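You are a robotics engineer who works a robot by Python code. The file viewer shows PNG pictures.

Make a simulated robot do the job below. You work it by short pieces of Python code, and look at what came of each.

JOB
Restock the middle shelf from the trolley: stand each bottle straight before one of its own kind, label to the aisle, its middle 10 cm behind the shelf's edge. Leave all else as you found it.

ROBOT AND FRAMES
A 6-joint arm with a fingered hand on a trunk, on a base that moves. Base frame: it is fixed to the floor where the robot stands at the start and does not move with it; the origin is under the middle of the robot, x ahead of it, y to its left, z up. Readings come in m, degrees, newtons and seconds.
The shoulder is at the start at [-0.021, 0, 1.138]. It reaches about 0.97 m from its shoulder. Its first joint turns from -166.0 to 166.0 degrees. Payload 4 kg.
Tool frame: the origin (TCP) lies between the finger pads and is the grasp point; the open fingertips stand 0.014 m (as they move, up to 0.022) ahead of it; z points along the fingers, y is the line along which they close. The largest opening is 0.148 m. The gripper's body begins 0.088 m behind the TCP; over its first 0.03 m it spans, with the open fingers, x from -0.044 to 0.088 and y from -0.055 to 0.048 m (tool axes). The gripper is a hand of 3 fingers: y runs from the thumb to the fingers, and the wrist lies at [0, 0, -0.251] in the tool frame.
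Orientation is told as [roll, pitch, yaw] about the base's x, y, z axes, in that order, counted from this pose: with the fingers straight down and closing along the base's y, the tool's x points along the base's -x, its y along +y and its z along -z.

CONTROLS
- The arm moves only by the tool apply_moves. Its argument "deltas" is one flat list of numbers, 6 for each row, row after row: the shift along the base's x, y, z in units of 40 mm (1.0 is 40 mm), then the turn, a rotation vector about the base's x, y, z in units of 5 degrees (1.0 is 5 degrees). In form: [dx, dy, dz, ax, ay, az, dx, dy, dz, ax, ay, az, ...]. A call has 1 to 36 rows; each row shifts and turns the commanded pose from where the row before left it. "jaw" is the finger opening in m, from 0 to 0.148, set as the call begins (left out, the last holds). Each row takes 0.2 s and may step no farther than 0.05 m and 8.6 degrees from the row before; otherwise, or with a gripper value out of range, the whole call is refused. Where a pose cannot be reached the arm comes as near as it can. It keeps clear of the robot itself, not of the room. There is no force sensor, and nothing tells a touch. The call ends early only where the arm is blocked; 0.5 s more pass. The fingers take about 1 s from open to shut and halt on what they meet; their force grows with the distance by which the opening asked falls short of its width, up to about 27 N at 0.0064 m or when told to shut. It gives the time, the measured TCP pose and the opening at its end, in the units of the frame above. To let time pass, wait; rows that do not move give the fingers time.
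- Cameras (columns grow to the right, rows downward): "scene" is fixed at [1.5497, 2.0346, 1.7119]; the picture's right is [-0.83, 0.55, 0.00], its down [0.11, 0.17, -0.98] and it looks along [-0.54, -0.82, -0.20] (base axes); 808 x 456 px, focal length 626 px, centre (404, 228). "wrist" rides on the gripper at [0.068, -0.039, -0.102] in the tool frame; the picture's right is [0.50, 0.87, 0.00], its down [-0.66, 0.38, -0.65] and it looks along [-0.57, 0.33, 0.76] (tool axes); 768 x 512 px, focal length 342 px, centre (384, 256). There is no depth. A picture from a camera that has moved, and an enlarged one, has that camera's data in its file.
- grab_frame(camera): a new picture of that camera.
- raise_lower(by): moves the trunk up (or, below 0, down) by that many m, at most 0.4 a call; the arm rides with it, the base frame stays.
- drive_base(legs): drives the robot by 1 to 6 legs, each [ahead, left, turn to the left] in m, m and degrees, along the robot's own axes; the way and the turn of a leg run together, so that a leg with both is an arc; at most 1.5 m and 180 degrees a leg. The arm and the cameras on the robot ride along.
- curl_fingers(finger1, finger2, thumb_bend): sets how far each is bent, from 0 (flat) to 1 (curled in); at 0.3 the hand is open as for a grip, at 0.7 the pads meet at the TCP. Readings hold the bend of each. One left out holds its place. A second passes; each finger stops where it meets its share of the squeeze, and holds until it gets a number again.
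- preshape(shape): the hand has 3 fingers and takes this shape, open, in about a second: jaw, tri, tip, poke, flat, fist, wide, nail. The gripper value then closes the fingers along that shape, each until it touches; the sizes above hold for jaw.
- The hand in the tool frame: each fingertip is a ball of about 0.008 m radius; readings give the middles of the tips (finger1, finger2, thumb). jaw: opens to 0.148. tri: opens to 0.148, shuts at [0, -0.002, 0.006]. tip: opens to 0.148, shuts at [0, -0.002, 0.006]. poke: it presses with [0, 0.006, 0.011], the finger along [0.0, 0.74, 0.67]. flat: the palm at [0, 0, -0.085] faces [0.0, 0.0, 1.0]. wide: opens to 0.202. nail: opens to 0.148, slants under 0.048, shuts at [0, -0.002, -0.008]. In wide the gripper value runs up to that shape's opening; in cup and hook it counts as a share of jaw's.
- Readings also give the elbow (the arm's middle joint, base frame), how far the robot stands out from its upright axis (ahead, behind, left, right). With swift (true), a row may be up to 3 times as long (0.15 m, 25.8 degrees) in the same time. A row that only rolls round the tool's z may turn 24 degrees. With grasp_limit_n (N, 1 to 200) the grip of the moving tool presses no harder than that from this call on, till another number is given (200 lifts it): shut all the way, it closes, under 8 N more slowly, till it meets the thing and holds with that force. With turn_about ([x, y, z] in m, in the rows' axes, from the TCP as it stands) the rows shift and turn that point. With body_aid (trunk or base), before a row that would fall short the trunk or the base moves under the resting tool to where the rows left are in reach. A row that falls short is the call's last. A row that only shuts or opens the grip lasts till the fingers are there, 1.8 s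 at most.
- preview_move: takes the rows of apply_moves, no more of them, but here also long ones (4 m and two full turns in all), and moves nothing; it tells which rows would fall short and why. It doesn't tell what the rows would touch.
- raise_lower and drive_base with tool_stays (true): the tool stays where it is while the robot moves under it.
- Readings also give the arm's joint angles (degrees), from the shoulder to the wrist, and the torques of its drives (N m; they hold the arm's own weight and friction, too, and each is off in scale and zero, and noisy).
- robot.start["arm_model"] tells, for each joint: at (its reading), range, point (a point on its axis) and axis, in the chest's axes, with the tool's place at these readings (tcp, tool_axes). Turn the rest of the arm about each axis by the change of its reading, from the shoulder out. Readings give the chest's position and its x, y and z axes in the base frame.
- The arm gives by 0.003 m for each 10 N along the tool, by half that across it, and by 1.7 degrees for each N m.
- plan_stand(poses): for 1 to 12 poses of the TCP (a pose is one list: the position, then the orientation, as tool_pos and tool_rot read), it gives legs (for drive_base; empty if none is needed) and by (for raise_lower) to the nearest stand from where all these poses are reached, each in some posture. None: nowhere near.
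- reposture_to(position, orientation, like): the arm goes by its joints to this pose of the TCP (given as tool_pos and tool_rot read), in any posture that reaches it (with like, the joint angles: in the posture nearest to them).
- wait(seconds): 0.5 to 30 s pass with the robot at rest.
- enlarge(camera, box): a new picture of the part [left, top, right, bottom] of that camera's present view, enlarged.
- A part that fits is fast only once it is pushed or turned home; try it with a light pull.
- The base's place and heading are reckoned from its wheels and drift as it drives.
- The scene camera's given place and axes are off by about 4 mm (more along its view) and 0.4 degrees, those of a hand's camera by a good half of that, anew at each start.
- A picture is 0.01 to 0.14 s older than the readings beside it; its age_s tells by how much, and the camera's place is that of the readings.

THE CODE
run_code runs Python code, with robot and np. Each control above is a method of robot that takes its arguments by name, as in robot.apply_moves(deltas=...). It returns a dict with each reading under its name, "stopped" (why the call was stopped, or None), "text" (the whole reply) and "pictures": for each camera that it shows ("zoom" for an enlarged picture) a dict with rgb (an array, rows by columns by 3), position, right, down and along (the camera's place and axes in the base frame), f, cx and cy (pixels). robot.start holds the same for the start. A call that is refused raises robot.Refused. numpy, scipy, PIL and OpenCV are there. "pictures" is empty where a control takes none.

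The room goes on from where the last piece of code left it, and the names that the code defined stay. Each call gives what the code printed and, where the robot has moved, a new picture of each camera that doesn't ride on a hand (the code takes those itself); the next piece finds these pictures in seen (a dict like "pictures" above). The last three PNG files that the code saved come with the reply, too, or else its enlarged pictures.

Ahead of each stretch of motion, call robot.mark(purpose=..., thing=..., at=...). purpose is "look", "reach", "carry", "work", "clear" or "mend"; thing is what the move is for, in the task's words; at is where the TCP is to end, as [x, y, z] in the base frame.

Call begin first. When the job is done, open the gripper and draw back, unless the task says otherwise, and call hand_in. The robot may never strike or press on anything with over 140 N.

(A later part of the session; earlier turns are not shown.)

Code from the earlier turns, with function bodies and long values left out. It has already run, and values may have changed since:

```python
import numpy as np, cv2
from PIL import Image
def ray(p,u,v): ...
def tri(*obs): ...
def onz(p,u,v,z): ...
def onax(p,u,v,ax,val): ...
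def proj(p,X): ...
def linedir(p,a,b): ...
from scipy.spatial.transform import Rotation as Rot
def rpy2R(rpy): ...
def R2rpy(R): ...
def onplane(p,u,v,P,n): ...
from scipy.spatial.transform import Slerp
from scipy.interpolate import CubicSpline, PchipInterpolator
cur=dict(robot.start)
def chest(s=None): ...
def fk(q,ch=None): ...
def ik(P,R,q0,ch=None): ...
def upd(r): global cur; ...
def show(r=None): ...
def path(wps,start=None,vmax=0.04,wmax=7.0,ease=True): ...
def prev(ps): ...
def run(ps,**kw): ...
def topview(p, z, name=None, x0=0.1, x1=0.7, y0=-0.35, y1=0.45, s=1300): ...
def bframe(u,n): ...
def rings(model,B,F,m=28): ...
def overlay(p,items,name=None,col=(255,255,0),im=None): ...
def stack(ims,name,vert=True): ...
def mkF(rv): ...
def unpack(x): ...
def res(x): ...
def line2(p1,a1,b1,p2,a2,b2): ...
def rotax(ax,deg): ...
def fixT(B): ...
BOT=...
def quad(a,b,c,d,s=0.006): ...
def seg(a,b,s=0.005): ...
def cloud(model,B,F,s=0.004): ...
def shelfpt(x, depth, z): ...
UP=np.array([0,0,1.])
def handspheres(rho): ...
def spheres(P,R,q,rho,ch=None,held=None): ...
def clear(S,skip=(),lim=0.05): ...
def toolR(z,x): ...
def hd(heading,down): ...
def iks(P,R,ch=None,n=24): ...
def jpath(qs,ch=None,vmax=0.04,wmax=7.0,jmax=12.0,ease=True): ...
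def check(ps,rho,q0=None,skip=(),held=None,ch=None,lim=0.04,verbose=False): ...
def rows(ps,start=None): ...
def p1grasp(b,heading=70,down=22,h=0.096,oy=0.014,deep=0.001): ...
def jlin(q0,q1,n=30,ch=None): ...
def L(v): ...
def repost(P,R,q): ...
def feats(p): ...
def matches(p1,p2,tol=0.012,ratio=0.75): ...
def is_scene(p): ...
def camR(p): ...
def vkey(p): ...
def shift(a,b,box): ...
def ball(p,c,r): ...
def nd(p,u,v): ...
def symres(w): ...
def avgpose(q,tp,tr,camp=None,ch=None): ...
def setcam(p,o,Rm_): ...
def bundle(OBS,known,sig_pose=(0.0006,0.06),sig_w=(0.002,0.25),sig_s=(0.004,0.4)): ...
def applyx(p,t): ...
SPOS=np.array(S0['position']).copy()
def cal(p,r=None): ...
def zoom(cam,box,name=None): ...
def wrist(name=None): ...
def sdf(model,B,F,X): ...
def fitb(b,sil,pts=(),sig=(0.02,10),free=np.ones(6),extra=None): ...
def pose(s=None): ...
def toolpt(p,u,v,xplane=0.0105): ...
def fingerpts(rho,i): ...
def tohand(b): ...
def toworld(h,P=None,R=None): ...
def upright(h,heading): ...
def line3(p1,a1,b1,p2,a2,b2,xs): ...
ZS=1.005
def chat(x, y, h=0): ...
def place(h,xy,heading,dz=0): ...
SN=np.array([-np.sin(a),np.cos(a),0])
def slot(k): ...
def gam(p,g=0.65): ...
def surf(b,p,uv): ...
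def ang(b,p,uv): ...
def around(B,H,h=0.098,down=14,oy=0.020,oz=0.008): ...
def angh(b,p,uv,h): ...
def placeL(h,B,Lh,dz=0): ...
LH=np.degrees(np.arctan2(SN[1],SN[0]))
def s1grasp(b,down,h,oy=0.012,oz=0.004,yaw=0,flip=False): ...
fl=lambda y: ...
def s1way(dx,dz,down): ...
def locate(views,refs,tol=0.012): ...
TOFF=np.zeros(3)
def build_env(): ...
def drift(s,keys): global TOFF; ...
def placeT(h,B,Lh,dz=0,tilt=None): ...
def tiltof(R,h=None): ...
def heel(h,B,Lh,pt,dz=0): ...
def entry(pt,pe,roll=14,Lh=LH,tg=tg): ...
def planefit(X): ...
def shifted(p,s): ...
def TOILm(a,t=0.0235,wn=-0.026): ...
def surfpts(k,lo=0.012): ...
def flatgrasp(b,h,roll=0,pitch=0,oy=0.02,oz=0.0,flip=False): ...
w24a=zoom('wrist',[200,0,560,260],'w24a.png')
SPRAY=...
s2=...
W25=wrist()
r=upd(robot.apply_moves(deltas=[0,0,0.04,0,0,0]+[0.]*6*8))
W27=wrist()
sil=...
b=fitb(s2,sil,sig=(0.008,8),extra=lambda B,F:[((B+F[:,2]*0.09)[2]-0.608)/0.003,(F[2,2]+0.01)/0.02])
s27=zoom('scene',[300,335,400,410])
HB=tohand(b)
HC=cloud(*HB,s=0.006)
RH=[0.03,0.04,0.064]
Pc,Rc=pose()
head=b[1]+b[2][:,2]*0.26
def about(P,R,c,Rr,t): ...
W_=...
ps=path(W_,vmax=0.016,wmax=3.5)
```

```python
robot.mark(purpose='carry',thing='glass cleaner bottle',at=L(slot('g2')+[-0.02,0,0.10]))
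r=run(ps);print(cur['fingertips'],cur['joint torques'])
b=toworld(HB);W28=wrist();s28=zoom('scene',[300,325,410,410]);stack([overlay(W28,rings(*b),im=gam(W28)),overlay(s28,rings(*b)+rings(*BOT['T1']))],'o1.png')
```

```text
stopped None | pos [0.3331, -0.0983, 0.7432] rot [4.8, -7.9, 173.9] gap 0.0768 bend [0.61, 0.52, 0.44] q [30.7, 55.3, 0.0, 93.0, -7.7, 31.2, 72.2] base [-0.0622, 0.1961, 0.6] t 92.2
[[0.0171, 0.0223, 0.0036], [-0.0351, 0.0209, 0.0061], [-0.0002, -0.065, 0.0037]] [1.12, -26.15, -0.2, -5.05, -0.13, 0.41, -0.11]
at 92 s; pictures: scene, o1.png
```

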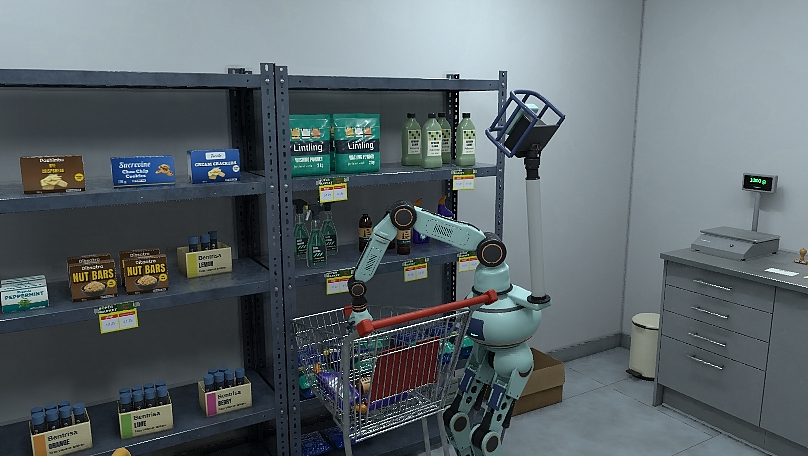

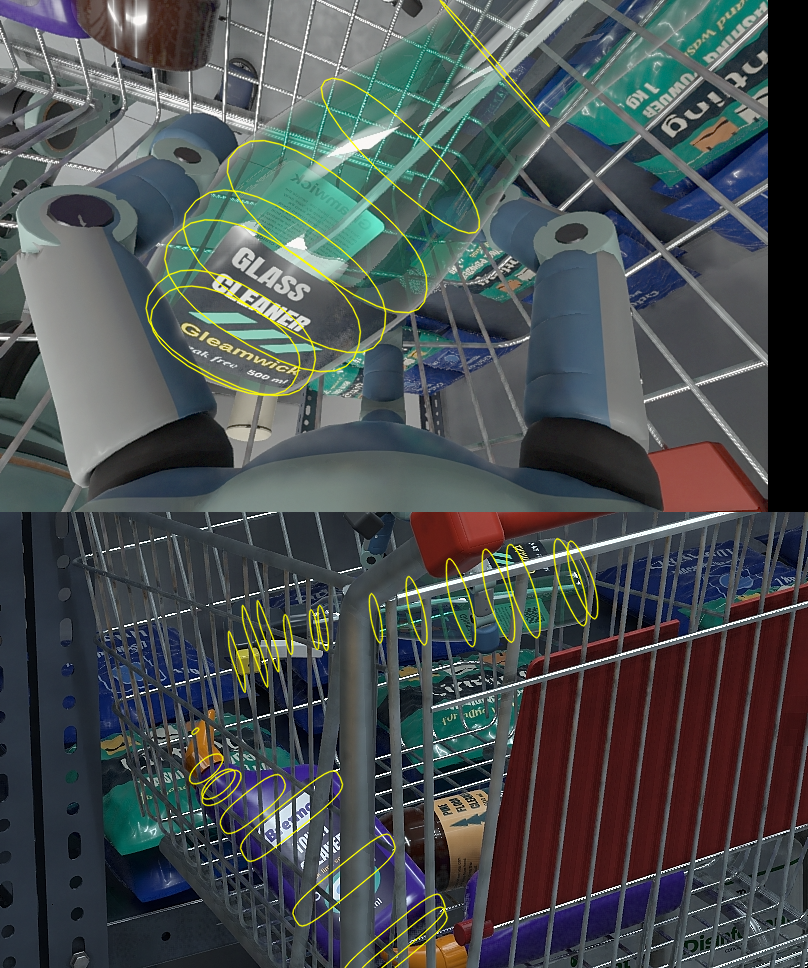

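```python
sil=[(W28,[(440,6),(380,45),(300,100),(240,148),(185,215),(155,262),(200,375),(265,396),(325,378),(410,310),(480,222),(530,148),(570,108),(640,50)])]
b=fitb(b,sil,[((-0.0452,0,0.2705),s28,(237,145))],sig=(0.005,6));HB=tohand(b);HC=cloud(*HB,s=0.007);print(HB[1:])
Pc,Rc=pose();tg=slot('g2');print(tg)
PB,RB=placeT(HB,shelfpt(0.232,-0.095,0),LH,0.02)
sl=Slerp([0,1],Rot.from_matrix(np.array([Rc,RB])));RS=lambda t:sl(t).as_matrix()
ps=path([([0.35,-0.075,0.88],RS(0.08)),([0.34,-0.10,1.03],RS(0.45)),([0.28,-0.16,1.11],RS(0.82)),(PB,RB)],vmax=0.035,wmax=6.5);qe=check(ps,RH,held=HC,lim=0.06,verbose=True);prev(ps)
```

```text
res [-0.6 -0.2  0.2 -0.4 -0.6  0.2 -3.1  2.2  3.  -0.5 -1.7 -2.6 -1.  -0.1 -7.  -0.1  7.7] 
B [ 0.2394 -0.0566  0.7568] u [ 0.9577 -0.2754 -0.083 ] n [ 0.0731 -0.0458  0.9963]
[array([-0.0979, -0.0308, -0.0031]), array([[-0.1687, -0.0591,  0.9839],
       [ 0.9772,  0.1202,  0.1748],
       [ 0.1286, -0.991 , -0.0375]])]
[ 0.2526 -0.3912  1.005 ]
0 [ 0.336 -0.093  0.762] [30. 52.  0. 95. -9. 32. 74.] 0.0 [('held-near', 0.041), ('held-far', 0.055)]
1 [ 0.341 -0.086  0.795] [ 29.  48.   0.  98. -10.  32.  77.] 0.0 [('held-near', 0.051), ('held-far', 0.054)]
2 [ 0.346 -0.08   0.829] [ 28.  43.   0. 100. -11.  33.  81.] 0.0 [('held-far', 0.055)]
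3 [ 0.349 -0.076  0.862] [ 27.  39.   0. 102. -13.  34.  84.] 0.0 [('held-far', 0.057)]
4 [ 0.35  -0.075  0.893] [ 26.  34.   0. 105. -17.  34.  91.] 0.0 []
5 [ 0.349 -0.077  0.919] [ 25.  30.   0. 108. -24.  32. 102.] 0.0 []
6 [ 0.348 -0.08   0.944] [ 24.  26.   0. 111. -32.  31. 114.] 0.0 []
7 [ 0.347 -0.083  0.967] [ 23.  23.   0. 114. -41.  31. 126.] 0.0 []
8 [ 0.345 -0.088  0.988] [ 22.  20.   0. 116. -50.  32. 139.] 0.0 []
9 [ 0.343 -0.093  1.008] [ 20.  18.   0. 118. -59.  34. 151.] 0.0 []
10 [ 0.341 -0.098  1.025] [ 19.  17.   0. 119. -66.  36. 162.] 0.0 []
11 [ 0.338 -0.104  1.04 ] [ 18.  16.   0. 120. -72.  40. 172.] 0.6 []
12 [ 0.332 -0.111  1.055] [ 18.  15.   0. 119. -71.  44. 172.] 19.1 []
13 [ 0.325 -0.119  1.069] [ 19.  14.   0. 117. -70.  47. 172.] 38.3 []
14 [ 0.315 -0.128  1.081] [ 19.  13.   0. 116. -70.  50. 172.] 58.2 []
15 [ 0.305 -0.138  1.092] [ 21.  12.   0. 115. -70.  52. 172.] 78.7 []
16 [ 0.293 -0.149  1.102] [ 22.  11.   0. 114. -69.  54. 172.] 99.9 []
17 [ 0.281 -0.159  1.109] [ 24.  10.   0. 112. -69.  56. 172.] 121.8 []
18 [ 0.267 -0.17   1.116] [ 25.   9.   0. 111. -69.  57. 172.] 144.3 []
19 [ 0.25  -0.182  1.121] [ 28.   8.   0. 111. -69.  58. 172.] 167.3 []
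20 [ 0.23  -0.195  1.125] [ 31.   7.   0. 110. -69.  58. 172.] 190.5 []
21 [ 0.222 -0.2    1.127] [ 32.   6.   0. 110. -69.  58. 172.] 199.8 []
22 rows; end q [ 32.3   6.5   0.  110.3 -69.3  58.  172. ] max joint step 12.6 ik err 199.8 [('held-near', (0.041, 0)), ('held-far', (0.054, 1))]
22 rows: would fall short: row 13, 14, 15, 16, 17, 18, 19, 20, 21, 22 (row 13: joint 6 at its end (1 is at the shoulder); short by 0.014 m and 6.0 degrees; another posture of the arm reaches the last pose; with body_aid the robot looks for a place from which the rows are in reach)
fingertips at the last pose, as now bent (base frame): [[0.203, -0.201, 1.148], [0.194, -0.201, 1.095], [0.284, -0.215, 1.115]]
at 92 s; pictures: scene
```

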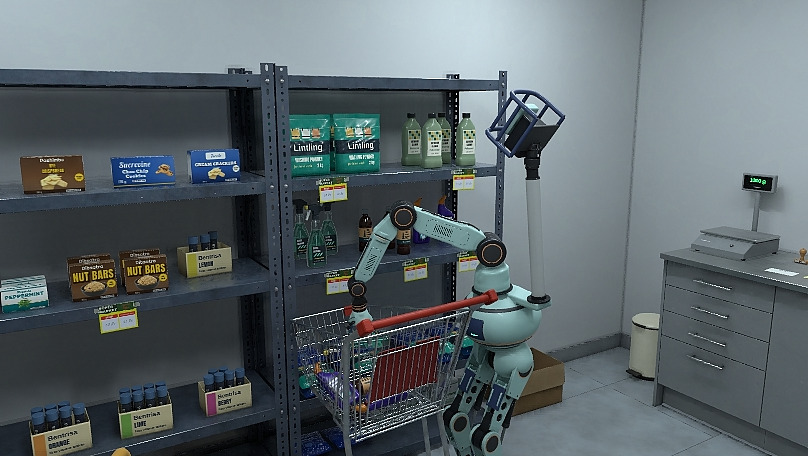

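```python
qc=np.array(cur['joint angles'],float)
q1_,_=ik(np.array([0.36,-0.07,0.88]),Rc,qc);qB,e=ik(PB,RB,[35,10,0,125,55,-65,70]);print(q1_,qB,e)
def pv(ps,**kw):
    d=rows(ps);r=robot.preview_move(deltas=L(d[:36].ravel()),**kw);return r['text'].split('\n')[0][:170]
qx=np.array([22,22,0,122,20,0,72.])
for lo,hi in ((4,-4),(6,-2),(2,-6),(3,-3),(1.5,-1.5)):
    qa,qb=qx.copy(),qx.copy();qa[5]=lo;qb[5]=hi
    pj=jpath([qc,q1_,qa],ease=False,wmax=6.5)+[(*fk(qb)[:2],qb)]+jpath([qb,qB],ease=False,wmax=6.5)
    print(lo,hi,len(pj),[round(x[2][5]) for x in pj],pv(pj))
```

```text
[27.5472 39.6542  0.     95.0884 -5.7957 44.9201 72.8114] [ 23.2966  23.3883   0.     128.8559  79.3355 -80.7082  59.4106] 1.9339027695793724e-12
4 -4 25 [37, 42, 44, 45, 41, 35, 28, 20, 12, 4, -4, -10, -16, -21, -27, -33, -38, -44, -49, -55, -60, -65, -71, -76, -81] every row is in reach
6 -2 26 [37, 41, 44, 45, 42, 36, 29, 22, 14, 6, -2, -8, -13, -19, -24, -30, -35, -40, -46, -51, -56, -61, -66, -71, -76, -81] every row is in reach
2 -6 25 [37, 42, 44, 45, 40, 34, 26, 19, 10, 2, -6, -12, -17, -23, -29, -34, -39, -45, -50, -55, -61, -66, -71, -76, -81] every row is in reach
3 -3 25 [37, 42, 44, 45, 41, 34, 27, 19, 11, 3, -3, -9, -15, -21, -26, -32, -38, -43, -49, -54, -60, -65, -70, -76, -81] every row is in reach
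1.5 -1.5 27 [37, 41, 44, 45, 43, 37, 31, 24, 17, 9, 1, -2, -7, -13, -18, -24, -29, -35, -40, -45, -51, -56, -61, -66, -71, -76, -81] every row is in reach
at 92 s; pictures: scene
```

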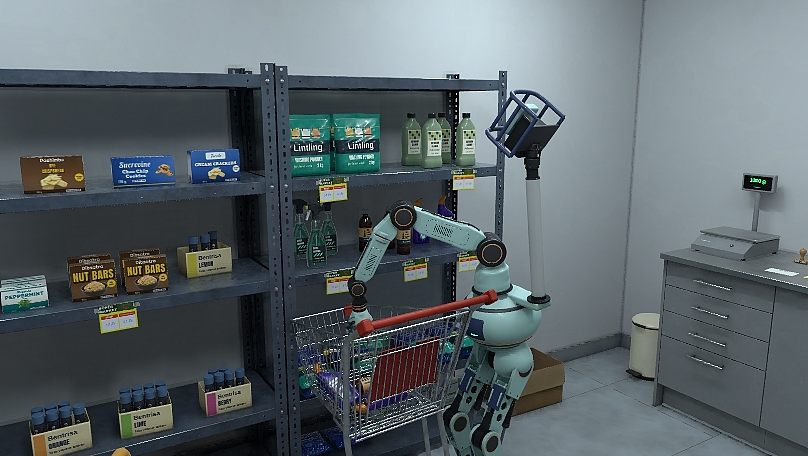

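```python
def jpathx(qs,ch=None,vmax=0.04,wmax=7.0,jmax=12.0):
    "as jpath, but the rows are spaced so that none falls on the stretched wrist"
    qs=np.array(qs,float);F=[fk(q,ch) for q in qs];s=[0]
    for i in range(1,len(qs)):
        ang=np.degrees(Rot.from_matrix(F[i][1]@F[i-1][1].T).magnitude())
        s.append(s[-1]+max(np.linalg.norm(F[i][0]-F[i-1][0])/vmax,ang/wmax,np.abs(qs[i]-qs[i-1]).max()/jmax,1e-3))
    f=PchipInterpolator(s,qs);ss=np.linspace(0,s[-1],300);QQ=f(ss);FF=[fk(q,ch) for q in QQ]
    pp=np.array([x[0] for x in FF]);rr=Rot.from_matrix(np.array([x[1] for x in FF]))
    dl=np.max([np.linalg.norm(np.diff(pp,axis=0),axis=1)/vmax,np.degrees((rr[1:]*rr[:-1].inv()).magnitude())/wmax,np.abs(np.diff(QQ,axis=0)).max(1)/jmax],0)+1e-9
    Lc=np.r_[0,np.cumsum(dl)];i0=np.nonzero(np.diff(np.sign(QQ[:,5])))[0]
    if len(i0)==0: return jpath(qs,ch,vmax,wmax,jmax)
    i0=i0[0];L0=Lc[i0]+dl[i0]*abs(QQ[i0,5])/abs(QQ[i0+1,5]-QQ[i0,5])
    a_,b_=L0-0.62,L0+0.38
    def part(x0,x1,first):
        n=max(int(np.ceil(x1-x0+0.45)),1);w=np.ones(n);w[0 if first else -1]=0.55 if n>1 else 1
        return x0+np.cumsum(w)/w.sum()*(x1-x0)
    si=np.interp(np.r_[part(0,a_,True),b_,part(b_,Lc[-1],False)],Lc,ss)
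    return [(*fk(f(x),ch)[:2],f(x)) for x in si]
def fixends(pj,P1,R1):
    "remove the small model offset at both ends"
    P0,R0_=pose();Pf,Rf,_=fk(cur['joint angles']);n=len(pj)
    return [(x[0]+(P0-Pf)*(1-(i+1)/n),x[1],x[2]) for i,x in enumerate(pj)]
qa=np.array([26,36,0,106,0,20,72.]);qx=np.array([20,20,0,122,32,-15,68.])
pj=jpathx([qc,qa,qx,qB],vmax=0.035,wmax=6.5);check(pj,RH,held=HC,lim=0.07,verbose=True);print(pv(pj))
```

```text
0 [ 0.339 -0.094  0.757] [30. 53.  0. 94. -7. 31. 72.] 0.0 [('held-near', 0.043), ('held-far', 0.051), ('held-T1', 0.058)]
1 [ 0.353 -0.088  0.784] [29. 49.  0. 97. -7. 29. 72.] 0.0 [('held-far', 0.042), ('held-near', 0.06)]
2 [ 0.367 -0.079  0.811] [28. 45.  0. 99. -5. 27. 72.] 0.0 [('held-far', 0.035)]
3 [ 0.381 -0.07   0.836] [ 27.  41.   0. 102.  -3.  25.  72.] 0.0 [('held-far', 0.028)]
4 [ 0.395 -0.058  0.862] [ 26.  37.   0. 105.  -1.  21.  72.] 0.0 [('held-far', 0.028)]
5 [ 0.408 -0.045  0.886] [ 25.  34.   0. 108.   2.  17.  72.] 0.0 [('held-far', 0.055)]
6 [ 0.422 -0.033  0.909] [ 24.  30.   0. 111.   6.  13.  71.] 0.0 []
7 [ 0.433 -0.025  0.93 ] [ 23.  27.   0. 113.  11.   8.  71.] 0.0 []
8 [ 0.442 -0.02   0.95 ] [ 22.  25.   0. 116.  15.   3.  70.] 0.0 []
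9 [ 0.45  -0.019  0.971] [ 21.  23.   0. 118.  20.  -2.  70.] 0.0 []
10 [ 0.454 -0.024  0.988] [ 20.  21.   0. 120.  26.  -8.  69.] 0.0 []
11 [ 0.454 -0.035  1.002] [ 20.  20.   0. 122.  30. -13.  68.] 0.0 []
12 [ 0.451 -0.052  1.011] [ 20.  20.   0. 123.  35. -19.  68.] 0.0 []
13 [ 0.444 -0.071  1.02 ] [ 20.  20.   0. 124.  40. -25.  67.] 0.0 []
14 [ 0.434 -0.089  1.029] [ 20.  20.   0. 125.  44. -30.  66.] 0.0 []
15 [ 0.42  -0.108  1.039] [ 20.  20.   0. 125.  49. -36.  65.] 0.0 []
16 [ 0.403 -0.126  1.049] [ 20.  20.   0. 126.  53. -41.  65.] 0.0 []
17 [ 0.383 -0.142  1.059] [ 20.  20.   0. 127.  57. -47.  64.] 0.0 []
18 [ 0.361 -0.157  1.069] [ 21.  21.   0. 127.  61. -52.  63.] 0.0 []
19 [ 0.337 -0.17   1.079] [ 21.  21.   0. 128.  64. -58.  63.] 0.0 []
20 [ 0.312 -0.181  1.089] [ 21.  21.   0. 128.  68. -63.  62.] 0.0 []
21 [ 0.286 -0.189  1.1  ] [ 22.  22.   0. 129.  71. -68.  61.] 0.0 []
22 [ 0.261 -0.195  1.11 ] [ 22.  22.   0. 129.  75. -73.  60.] 0.0 []
23 [ 0.235 -0.199  1.121] [ 23.  23.   0. 129.  78. -78.  60.] 0.0 []
24 [ 0.222 -0.2    1.127] [ 23.  23.   0. 129.  79. -81.  59.] 0.0 []
25 rows; end q [ 23.3  23.4   0.  128.9  79.3 -80.7  59.4] max joint step 5.7 ik err 0.0 [('held-far', (0.028, 3)), ('held-near', (0.043, 0)), ('held-T1', (0.058, 0))]
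every row is in reach
at 92 s; pictures: scene
```

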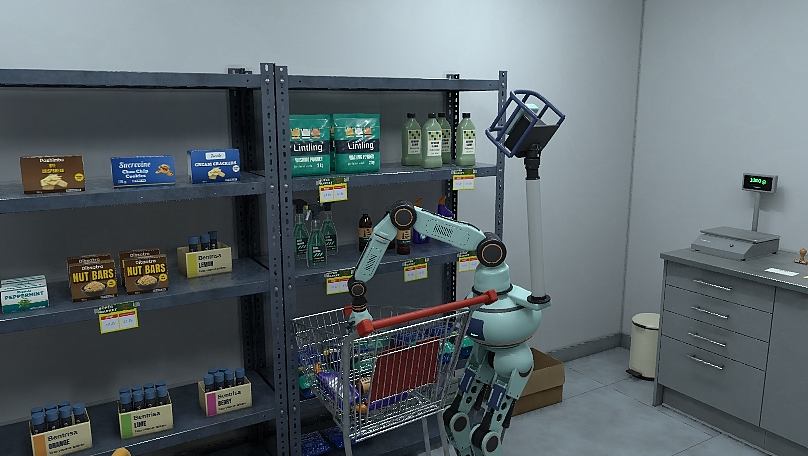

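```python
qa=np.array([28,32,0,112,0,23,72.]);qx=np.array([22,18,0,125,32,-15,68.])
pj=jpathx([qc,qa,qx,qB],vmax=0.035,wmax=6.5);check(pj,RH,held=HC,lim=0.07);t_=pv(pj);print(t_,[round(x[2][5],1) for x in pj])
if t_.startswith('every'):
    r=run(pj);print(cur['fingertips'],cur['joint torques'])
b=toworld(HB);W29=wrist();s29=zoom('scene',[315,180,415,290],'s29.png');stack([overlay(W29,rings(*b),im=gam(W29)),overlay(s29,rings(*b))],'o1.png')
```

```text
25 rows; end q [ 23.3  23.4   0.  128.9  79.3 -80.7  59.4] max joint step 5.6 ik err 0.0 [('held-near', (0.037, 0)), ('held-far', (0.057, 0)), ('held-T1', (0.063, 0))]
every row is in reach [np.float64(30.9), np.float64(30.0), np.float64(28.5), np.float64(26.4), np.float64(23.1), np.float64(18.4), np.float64(13.5), np.float64(8.5), np.float64(3.5), np.float64(-2.1), np.float64(-7.6), np.float64(-13.2), np.float64(-18.8), np.float64(-24.3), np.float64(-29.8), np.float64(-35.3), np.float64(-40.8), np.float64(-46.2), np.float64(-51.7), np.float64(-57.0), np.float64(-62.4), np.float64(-67.6), np.float64(-72.8), np.float64(-77.9), np.float64(-80.7)]
stopped None | pos [0.221, -0.1998, 1.1259] rot [78.4, 79.6, 158.7] gap 0.0767 bend [0.62, 0.51, 0.44] q [23.3, 23.6, 0.0, 128.9, 79.4, -80.9, 59.5] base [-0.0622, 0.1961, 0.6] t 97.8
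[[0.0149, 0.022, 0.0031], [-0.0383, 0.0209, 0.0045], [0.0001, -0.064, 0.0044]] [0.43, -19.52, -0.25, -5.46, -0.76, -2.53, 0.1]
at 98 s; pictures: scene, s29.png, o1.png
```

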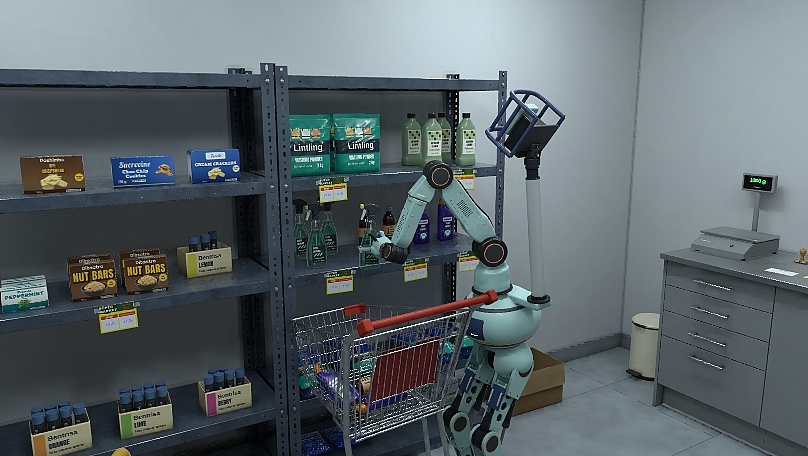

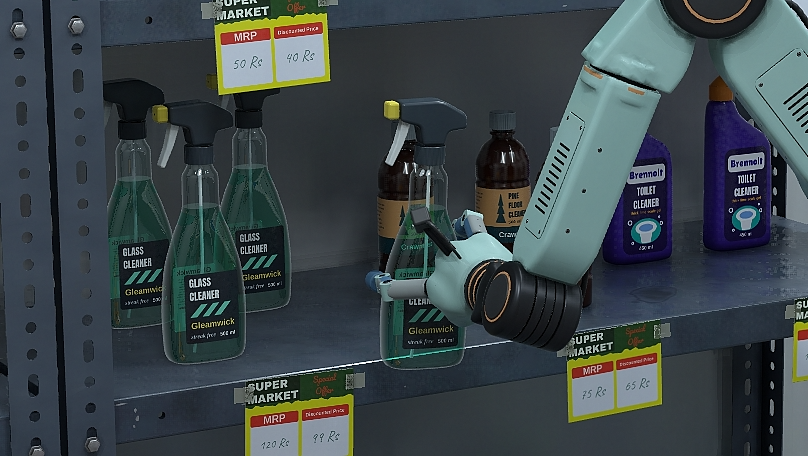

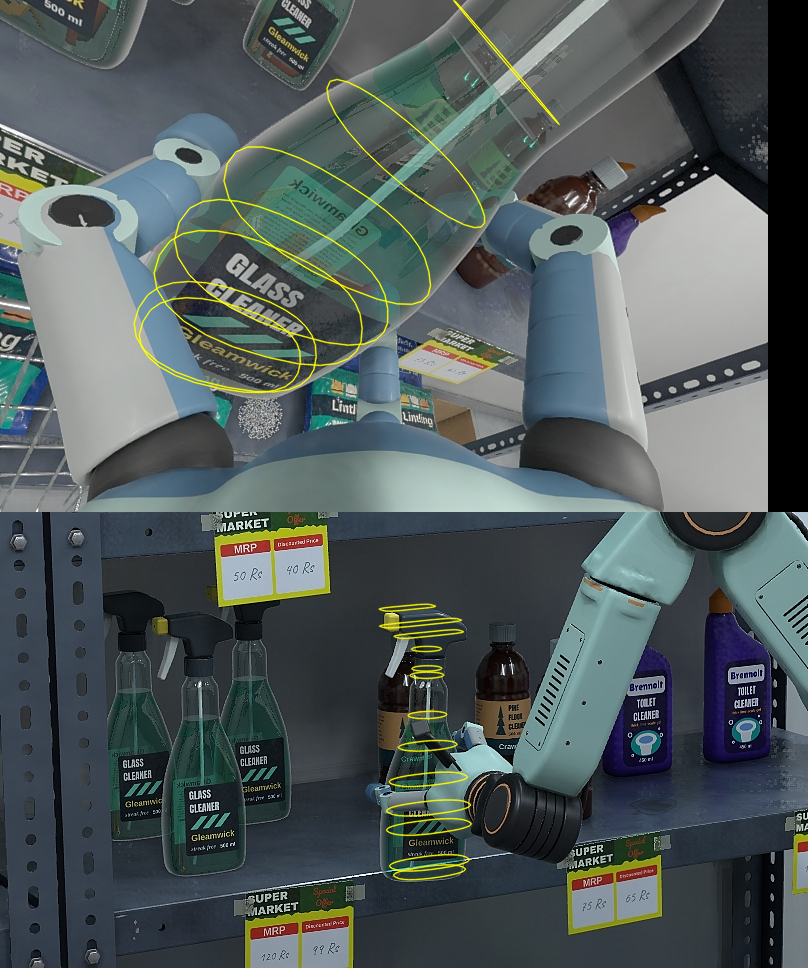

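```python
def labelpts(bref,pref,pnew,hr=(0.01,0.13),ratio=0.8):
    k1,d1=feats(pref);k2,d2=feats(pnew);out=[]
    for a_,b_ in cv2.BFMatcher().knnMatch(d1,d2,k=2):
        if a_.distance<ratio*b_.distance:
            X=surf(bref,pref,k1[a_.queryIdx]);l=(X-bref[1])@bref[2]
            if abs(sdf(*bref,X[None])[0])<0.001 and hr[0]<l[2]<hr[1] and l[1]>0.012: out.append((l,pnew,tuple(k2[a_.trainIdx])))
    return out
def keep(b,pts,tol=0.01): return [x for x in pts if np.linalg.norm(np.cross(b[1]+b[2]@x[0]-ray(x[1],*x[2])[0],ray(x[1],*x[2])[1]))<tol]
w29a=zoom('wrist',[130,170,430,410]);S2REF=(s2,w24a)
lp=keep(b,labelpts(s2,w24a,w29a,(0.01,0.085))+labelpts(s2,W25,w29a,(0.01,0.085)),0.012);print(len(lp))
sil=[(W29,[(455,15),(400,55),(310,108),(240,148),(185,215),(158,262),(275,393),(330,376),(400,318),(470,240),(545,148),(640,75),(715,18)]),
     (s29,[(381,320),(381,350),(420,369),(465,345),(392,250),(409,190),(447,190),(414,155),(445,155),(420,97),(466,118)])]
b=fitb(b,sil,[((-0.0452,0,0.2705),s29,(391,110))]+lp[:14],sig=(0.006,8));HB=tohand(b);HC=cloud(*HB,s=0.007);print(HB[1:])
w29b=zoom('wrist',[0,0,390,200])
stack([overlay(W29,rings(*b)+rings(*BOT['g2'])+rings(*BOT['S1'])+[seg(shelfpt(-0.3,0,ZS),shelfpt(0.53,0,ZS),0.02)],im=gam(W29)),overlay(s29,rings(*b))],'o1.png')
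overlay(w29b,rings(*BOT['g2'])+rings(*BOT['S1'])+[seg(shelfpt(0.1,0,ZS),shelfpt(0.53,0,ZS),0.02)],'o2.png',im=gam(w29b));
```

```text
65
res [-1.4 -2.1 -1.7 -0.2 -2.2 -3.   0.7  3.5 -0.7 -0.3  0.3  1.2  1.8  1.3  2.7 -1.4 -1.8  2.4  2.3 -0.9  1.7 -0.4  0.4 -2.9  1.1 -0.3 -1.6  1.9 -0.4 -0.2 -3.8
  6.8 -2.7 -8.1  3.  -0.3  0.4 -0.4  0.2  0.4 -0.4  0.2  0.  -0.5  0.3  0.4 -0.4  0.2  0.4 -0.4  0.2  0.1 -0.6  0.3  0.5 -0.5  0.3  0.4 -0.5  0.2  0.4 -0.5
  0.2 -7.9  3.6 -0.2 -8.3  3.6 -0.2] 
B [ 0.2386 -0.1993  1.0194] u [-0.0251  0.0351  0.9991] n [ 0.1897  0.9814 -0.0297]
[array([-0.1016, -0.036 ,  0.0002]), array([[-0.2086, -0.0613,  0.9761],
       [ 0.9779, -0.0301,  0.2071],
       [-0.0167, -0.9977, -0.0663]])]
at 98 s; pictures: o1.png, o2.png
```

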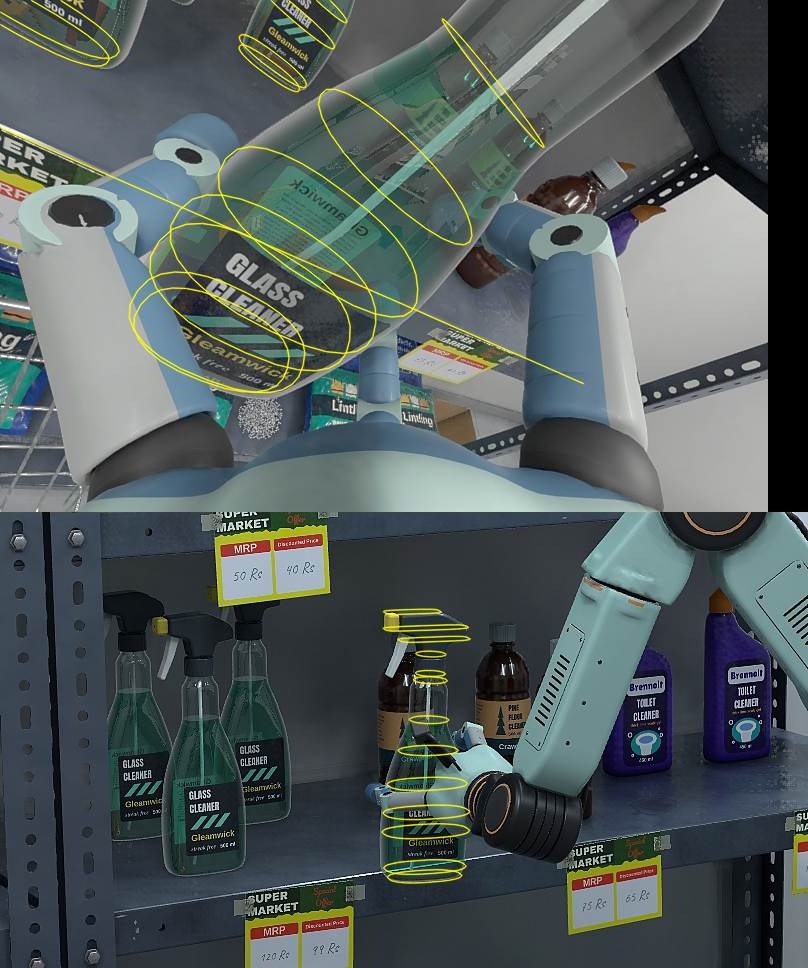

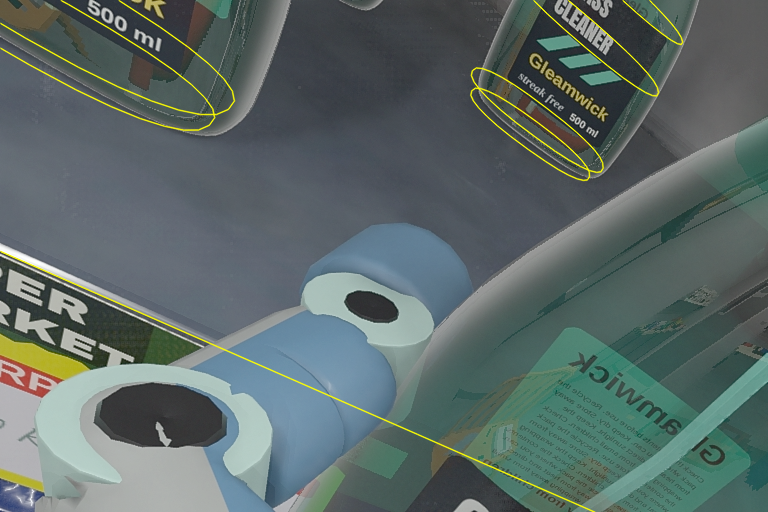

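```python
_cal=cal
def cal(p,r=None):
    sc=np.linalg.norm(np.array(p['position'])-SPOS)<0.01
    p=_cal(p)
    if sc: p['position']=p['position']+TOFF
    return p
s29['position']=s29['position']+TOFF;print(TOFF)
BOT['g1'][1]=BOT['g1'][1]+[-0.003,0,0];BOT['g2'][1]=BOT['g2'][1]+[-0.003,0,0];BOT['S1'][1]=BOT['S1'][1]+[-0.004,0,0]
for k in ('p1','p2','P1','t1','t2'): BOT[k][1]=BOT[k][1]+[-0.003,0,0]
lp2=[x for x in lp if x[0][2]<0.078];print(np.array([x[0] for x in lp2[::6]]))
b=fitb(b,sil,[((-0.0452,0,0.2705),s29,(391,110))],sig=(0.006,8))
e_=[np.cross(b[1]+b[2]@x[0]-ray(x[1],*x[2])[0],ray(x[1],*x[2])[1]) for x in lp2];print(np.round(np.linalg.norm(e_,axis=1)*1000))
stack([overlay(W29,rings(*b),im=gam(W29)),overlay(s29,rings(*b))],'o1.png');Image.fromarray(gam(w29a)).save('o2.png')
```

```text
[-0.0056  0.002   0.    ]
[[-0.0233  0.0239  0.0752]
 [-0.0225  0.0242  0.0752]
 [-0.0175  0.0256  0.0736]
 [-0.0053  0.0265  0.0426]
 [-0.013   0.026   0.0779]
 [-0.0104  0.0265  0.0728]
 [-0.0089  0.0266  0.0698]
 [ 0.0036  0.0263  0.0406]
 [ 0.0104  0.026   0.0399]
 [ 0.0033  0.0264  0.0777]]
res [ 2.3  1.4  1.6  2.8  0.1 -1.4 -0.1  3.3 -1.3 -1.8 -1.8 -0.9 -0.3 -1.1 -0.1 -1.7  3.   0.1 -0.3  1.8 -0.7  2.  -0.2  0.6  1.8 -0.8 -1.3] 
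B [ 0.2382 -0.196   1.0195] u [-0.0484  0.0077  0.9988] n [ 0.0597  0.9982 -0.0048]
[ 6.  7. 12.  7.  7.  7.  7.  7.  7.  7.  7.  7. 11.  7.  7.  7.  7.  7.  7.  7.  7.  7.  7.  7.  7.  7.  7.  7.  7.  2.  7.  7.  7.  7.  4.  7.  7.  7.  7.
 13. 13.  7.  9.  9.  7.  7.  7.  6.  7.  7.  7.  7.  6.  7.  7.  7.  6.]
at 98 s; pictures: o1.png, o2.png
```

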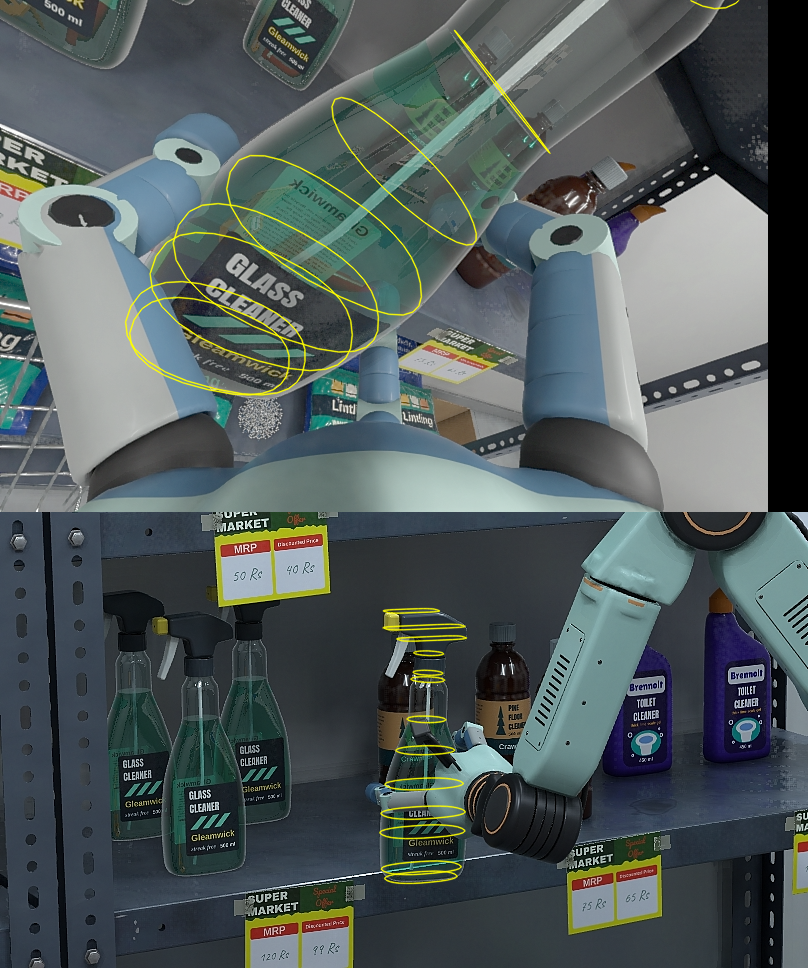

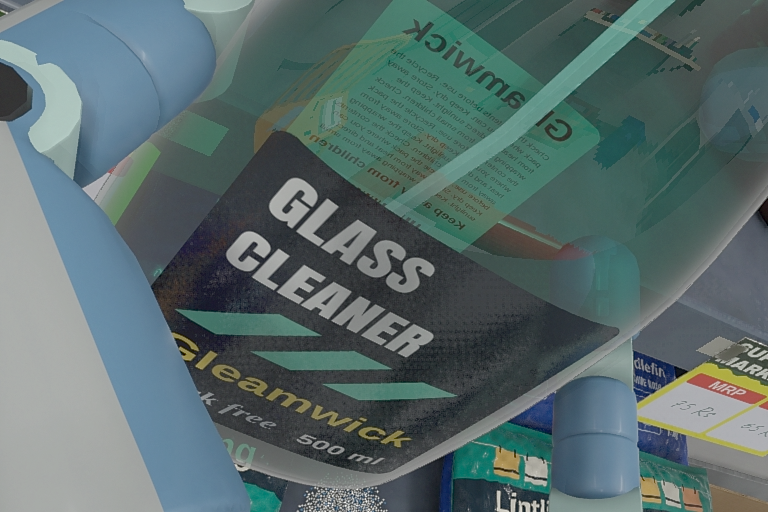

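```python
def loc(b,p,uv): return ((surf(b,p,uv)-b[1])@b[2]).round(4)
print('ref corners',loc(s2,w24a,(252,135)),loc(s2,w24a,(402,218)),loc(s2,w24a,(188,303)),loc(s2,w24a,(315,374)))
print('now',loc(b,w29a,(277,130)),loc(b,w29a,(617,328)),loc(b,w29a,(392,471)))
print('g2',loc(BOT['g2'],w29b,(503,82)),loc(BOT['g2'],w29b,(597,150)))
pts=[((-0.0452,0,0.2705),s29,(391,110)),((-0.03,0.0222,0.0905),w29a,(277,130)),((0.03,0.0222,0.0905),w29a,(617,328)),((0.03,0.021,0.021),w29a,(392,471))]
b2=fitb(b,sil,pts+pts[1:],sig=(0.006,8))
stack([overlay(W29,rings(*b2),im=gam(W29)),overlay(s29,rings(*b2))],'o1.png')
```

```text
ref corners [-0.0307  0.0194  0.0989] [0.0265 0.0215 0.1011] [-0.0309  0.0202  0.0274] [0.0275 0.0214 0.0236]
now [-0.035   0.0166  0.095 ] [0.0273 0.0219 0.0935] [0.0325 0.0186 0.0121]
g2 [-0.0299  0.0201  0.0248] [0.0288 0.0211 0.0267]
res [ 2.6  1.2  1.2  2.4  0.6 -0.4 -0.4  2.6 -1.6 -1.7 -1.   0.3  1.  -2.8 -1.7  0.   2.4 -1.7 -0.8  2.  -0.9  2.3 -1.6 -0.8  4.5 -1.8 -3.7 -0.8 -1.8  1.9 -1.7
  1.3  0.7  0.4  0.  -0.2 -0.8 -1.8  1.9 -1.7  1.3  0.7  0.4  0.  -0.2] 
B [ 0.2375 -0.1985  1.0202] u [-0.0572 -0.0021  0.9984] n [0.2029 0.9791 0.0137]
at 98 s; pictures: o1.png
```

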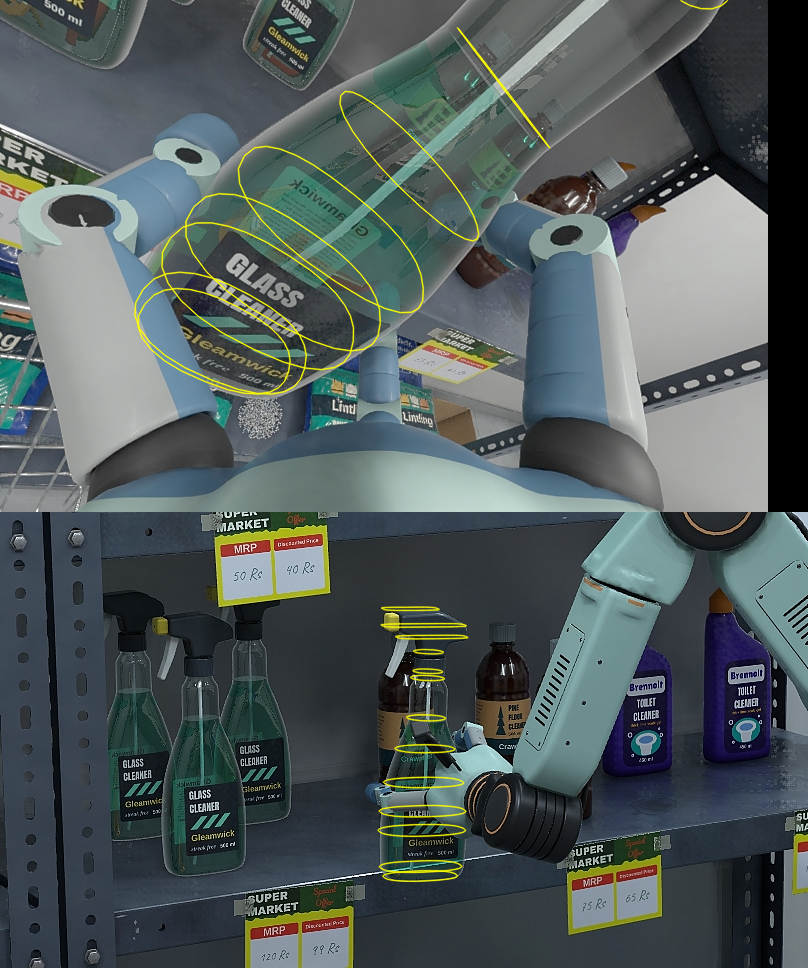

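```python
pts=[((-0.0452,0,0.2705),s29,(391,110)),((-0.0292,0.021,0.100),w29a,(277,130)),((0.0292,0.021,0.100),w29a,(617,328)),((0.0292,0.021,0.0255),w29a,(392,471)),((-0.0292,0.021,0.0255),s29,(403,349)),((0.0292,0.021,0.0255),s29,(458,345))]
b2=fitb(b,sil,pts+pts[1:4],sig=(0.006,8))
stack([overlay(W29,rings(*b2),im=gam(W29)),overlay(s29,rings(*b2))],'o1.png')
```

```text
res [ 0.8  0.   0.3  1.6 -0.9 -2.  -1.8  0.9 -3.4 -3.  -2.6 -1.9 -1.3 -2.6 -1.4 -1.9  2.2 -0.9 -0.8  2.3 -1.3  2.5  0.9  0.1  0.8  0.4 -4.2  0.3 -1.9  1.8  0.2
 -2.2  1.6  0.3 -0.6  0.1 -1.   1.  -1.6 -0.9  1.4 -2.7  0.3 -1.9  1.8  0.2 -2.2  1.6  0.3 -0.6  0.1] 
B [ 0.2378 -0.1973  1.0194] u [-0.0271  0.0417  0.9988] n [ 0.1818  0.9827 -0.0361]
at 98 s; pictures: o1.png
```

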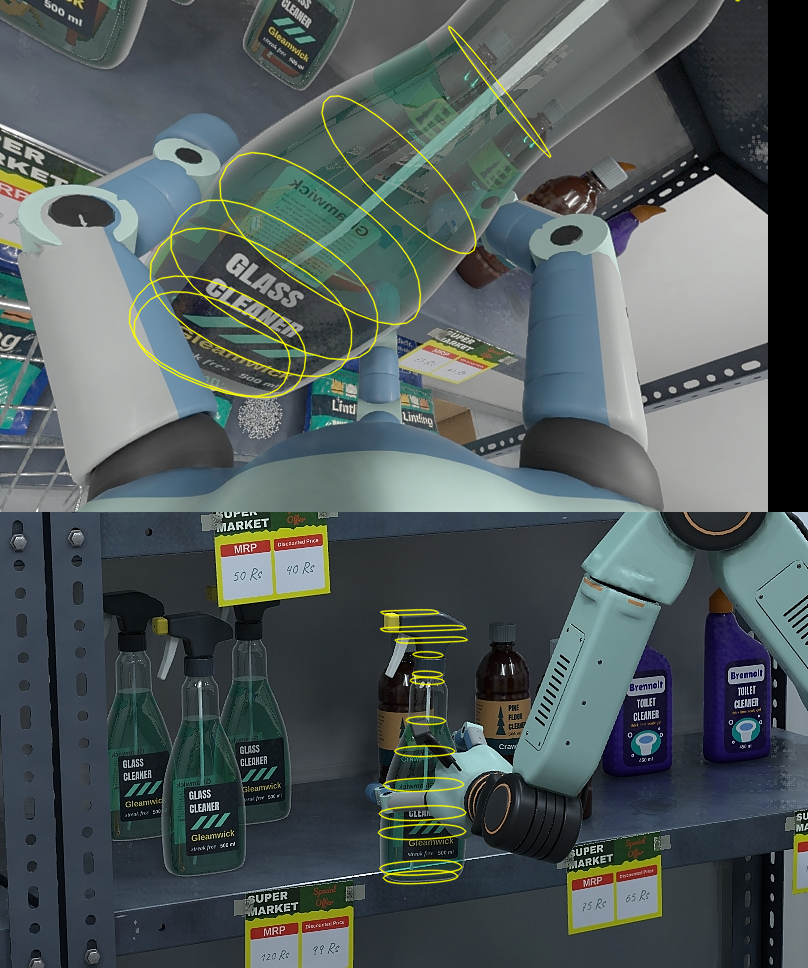

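```python
b=[SPRAY,b2[1]+[-0.001,0,0],bframe([-0.035,0.025,1],hd(81.5,0))];HB=tohand(b);HC=cloud(*HB,s=0.007);build_env();tg=slot('g2');print(tg,HB[1:])
wps=[placeT(HB,shelfpt(0.218,-0.04,0),LH,0.016),placeT(HB,shelfpt(0.218,0.025,0),LH,0.016),placeT(HB,tg,LH,0.008)]
ps=path(wps,vmax=0.025,wmax=4);check(ps,RH,held=HC,lim=0.05);t_=pv(ps);print(t_)
r=run(ps);print(cur['fingertips'],cur['joint torques'])
b=toworld(HB);W30=wrist();s30=zoom('scene',[290,185,390,280],'s30.png');stack([overlay(W30,rings(*b)+rings(*BOT['g2'])+[seg(shelfpt(-0.3,0,ZS),shelfpt(0.3,0,ZS),0.02)],im=gam(W30)),overlay(s30,rings(*b))],'o1.png')
```

```text
[ 0.2496 -0.391   1.005 ] [array([-0.102 , -0.0339, -0.0015]), array([[-0.2139, -0.0588,  0.9751],
       [ 0.9765,  0.0128,  0.215 ],
       [ 0.0252, -0.9982, -0.0547]])]
10 rows; end q [ 45.6  34.2   0.  108.4  56.4 -62.9  54. ] max joint step 6.0 ik err 0.0 [('held-shelf', (0.01, 9)), ('held-tags', (0.021, 4)), ('th-S1', (0.034, 9)), ('held-S1', (0.047, 9))]
every row is in reach
stopped None | pos [0.239, -0.4004, 1.1194] rot [75.6, 77.4, 162.0] gap 0.0766 bend [0.62, 0.51, 0.44] q [45.5, 34.4, 0.0, 108.2, 56.7, -63.0, 53.9] base [-0.0622, 0.1962, 0.6] t 100.2
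[[0.015, 0.0217, 0.0035], [-0.0364, 0.0207, 0.0046], [0.0001, -0.064, 0.0044]] [1.47, -25.15, -0.29, -7.54, -0.87, -2.33, 0.09]
at 100 s; pictures: scene, s30.png, o1.png
```

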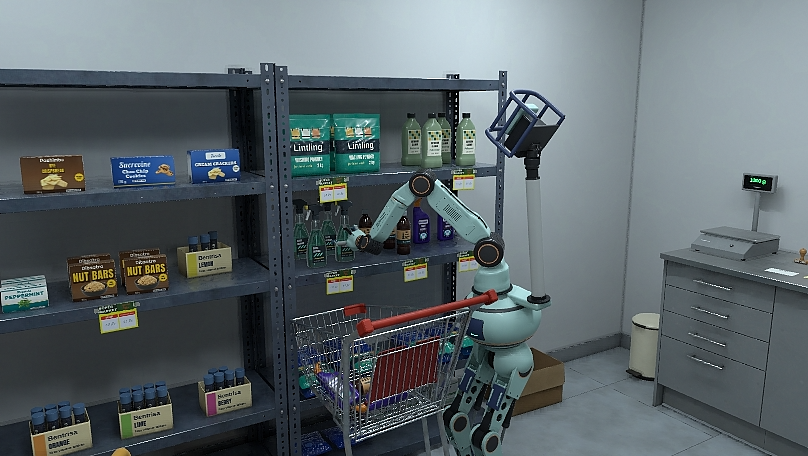

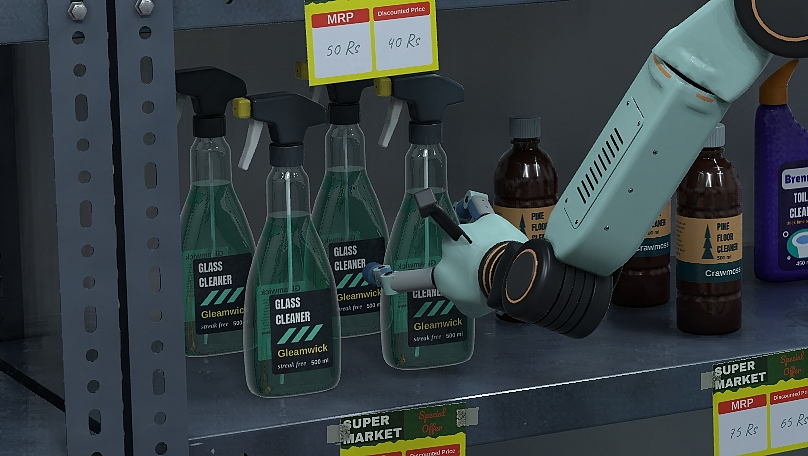

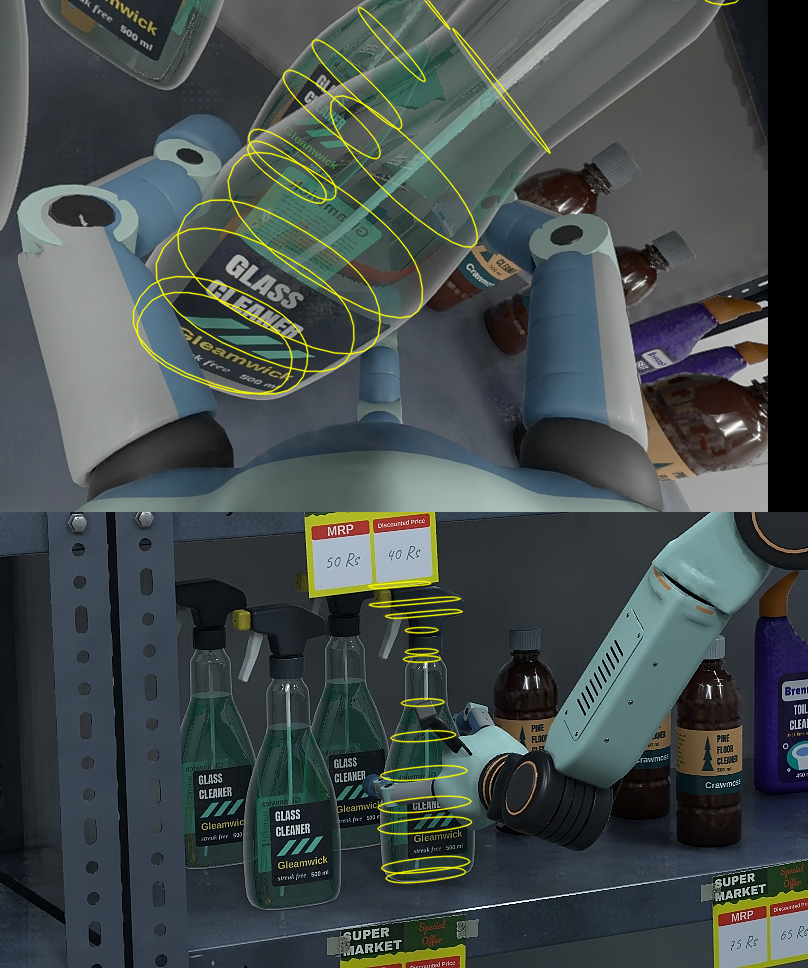

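```python
def setdown(Pp,Rp,extra=3):
    "lower to the pose, then on in 2 mm steps only if the wrist still carries the weight"
    t0=np.array(cur['joint torques']);q=cur['joint angles'];P,R,J=fk(q);cp,cR=chest()
    dP=np.array([(fk(np.array(q)+np.eye(7)[i]*0.01)[0]-P)[2]/np.radians(0.01) for i in range(7)]);w=np.array([0,1/0.5,0,1/0.25,1/0.08,1/0.08,0])
    def lifted():
        dt=np.array(cur['joint torques'])-t0;return -float((dt*w)@(dP*w)/((dP*w)@(dP*w)))
    r=run(path([(Pp,Rp)],vmax=0.005,wmax=2));f=lifted();print('shelf carries',round(f,1),'N')
    for i in range(extra):
        if f>3.5 or r['stopped']: break
        r=upd(robot.apply_moves(deltas=[0,0,-0.06,0,0,0]));f=lifted();print('shelf carries',round(f,1),'N')
    return f
Pp,Rp=placeT(HB,tg,LH,-0.002)
f=setdown(Pp,Rp)
if f>3.5:
    robot.mark(purpose='clear',thing='glass cleaner bottle',at=L(Pp+[0,0.15,0.01]))
    r=upd(robot.apply_moves(deltas=[0.]*6,jaw=0.148));show(r)
b=[SPRAY,np.r_[tg[:2],ZS],bframe(UP,SN)]
W31=wrist();s31=zoom('scene',[290,185,390,280]);stack([overlay(W31,rings(*b),im=gam(W31)),overlay(s31,rings(*b))],'o1.png')
```

```text
stopped None | pos [0.239, -0.3984, 1.1115] rot [76.4, 77.2, 163.2] gap 0.0765 bend [0.62, 0.52, 0.44] q [45.5, 35.2, 0.0, 108.7, 55.5, -63.7, 55.3] base [-0.0622, 0.1961, 0.6] t 101.2
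shelf carries 0.6 N
shelf carries 4.9 N
stopped None | pos [0.2381, -0.3953, 1.1095] rot [75.7, 77.5, 162.7] gap 0.1466 bend [0.3, 0.3, 0.29] q [45.5, 35.4, 0.0, 108.8, 55.4, -63.7, 55.7] base [-0.0622, 0.1961, 0.6] t 103.1
at 103 s; pictures: scene, o1.png
```

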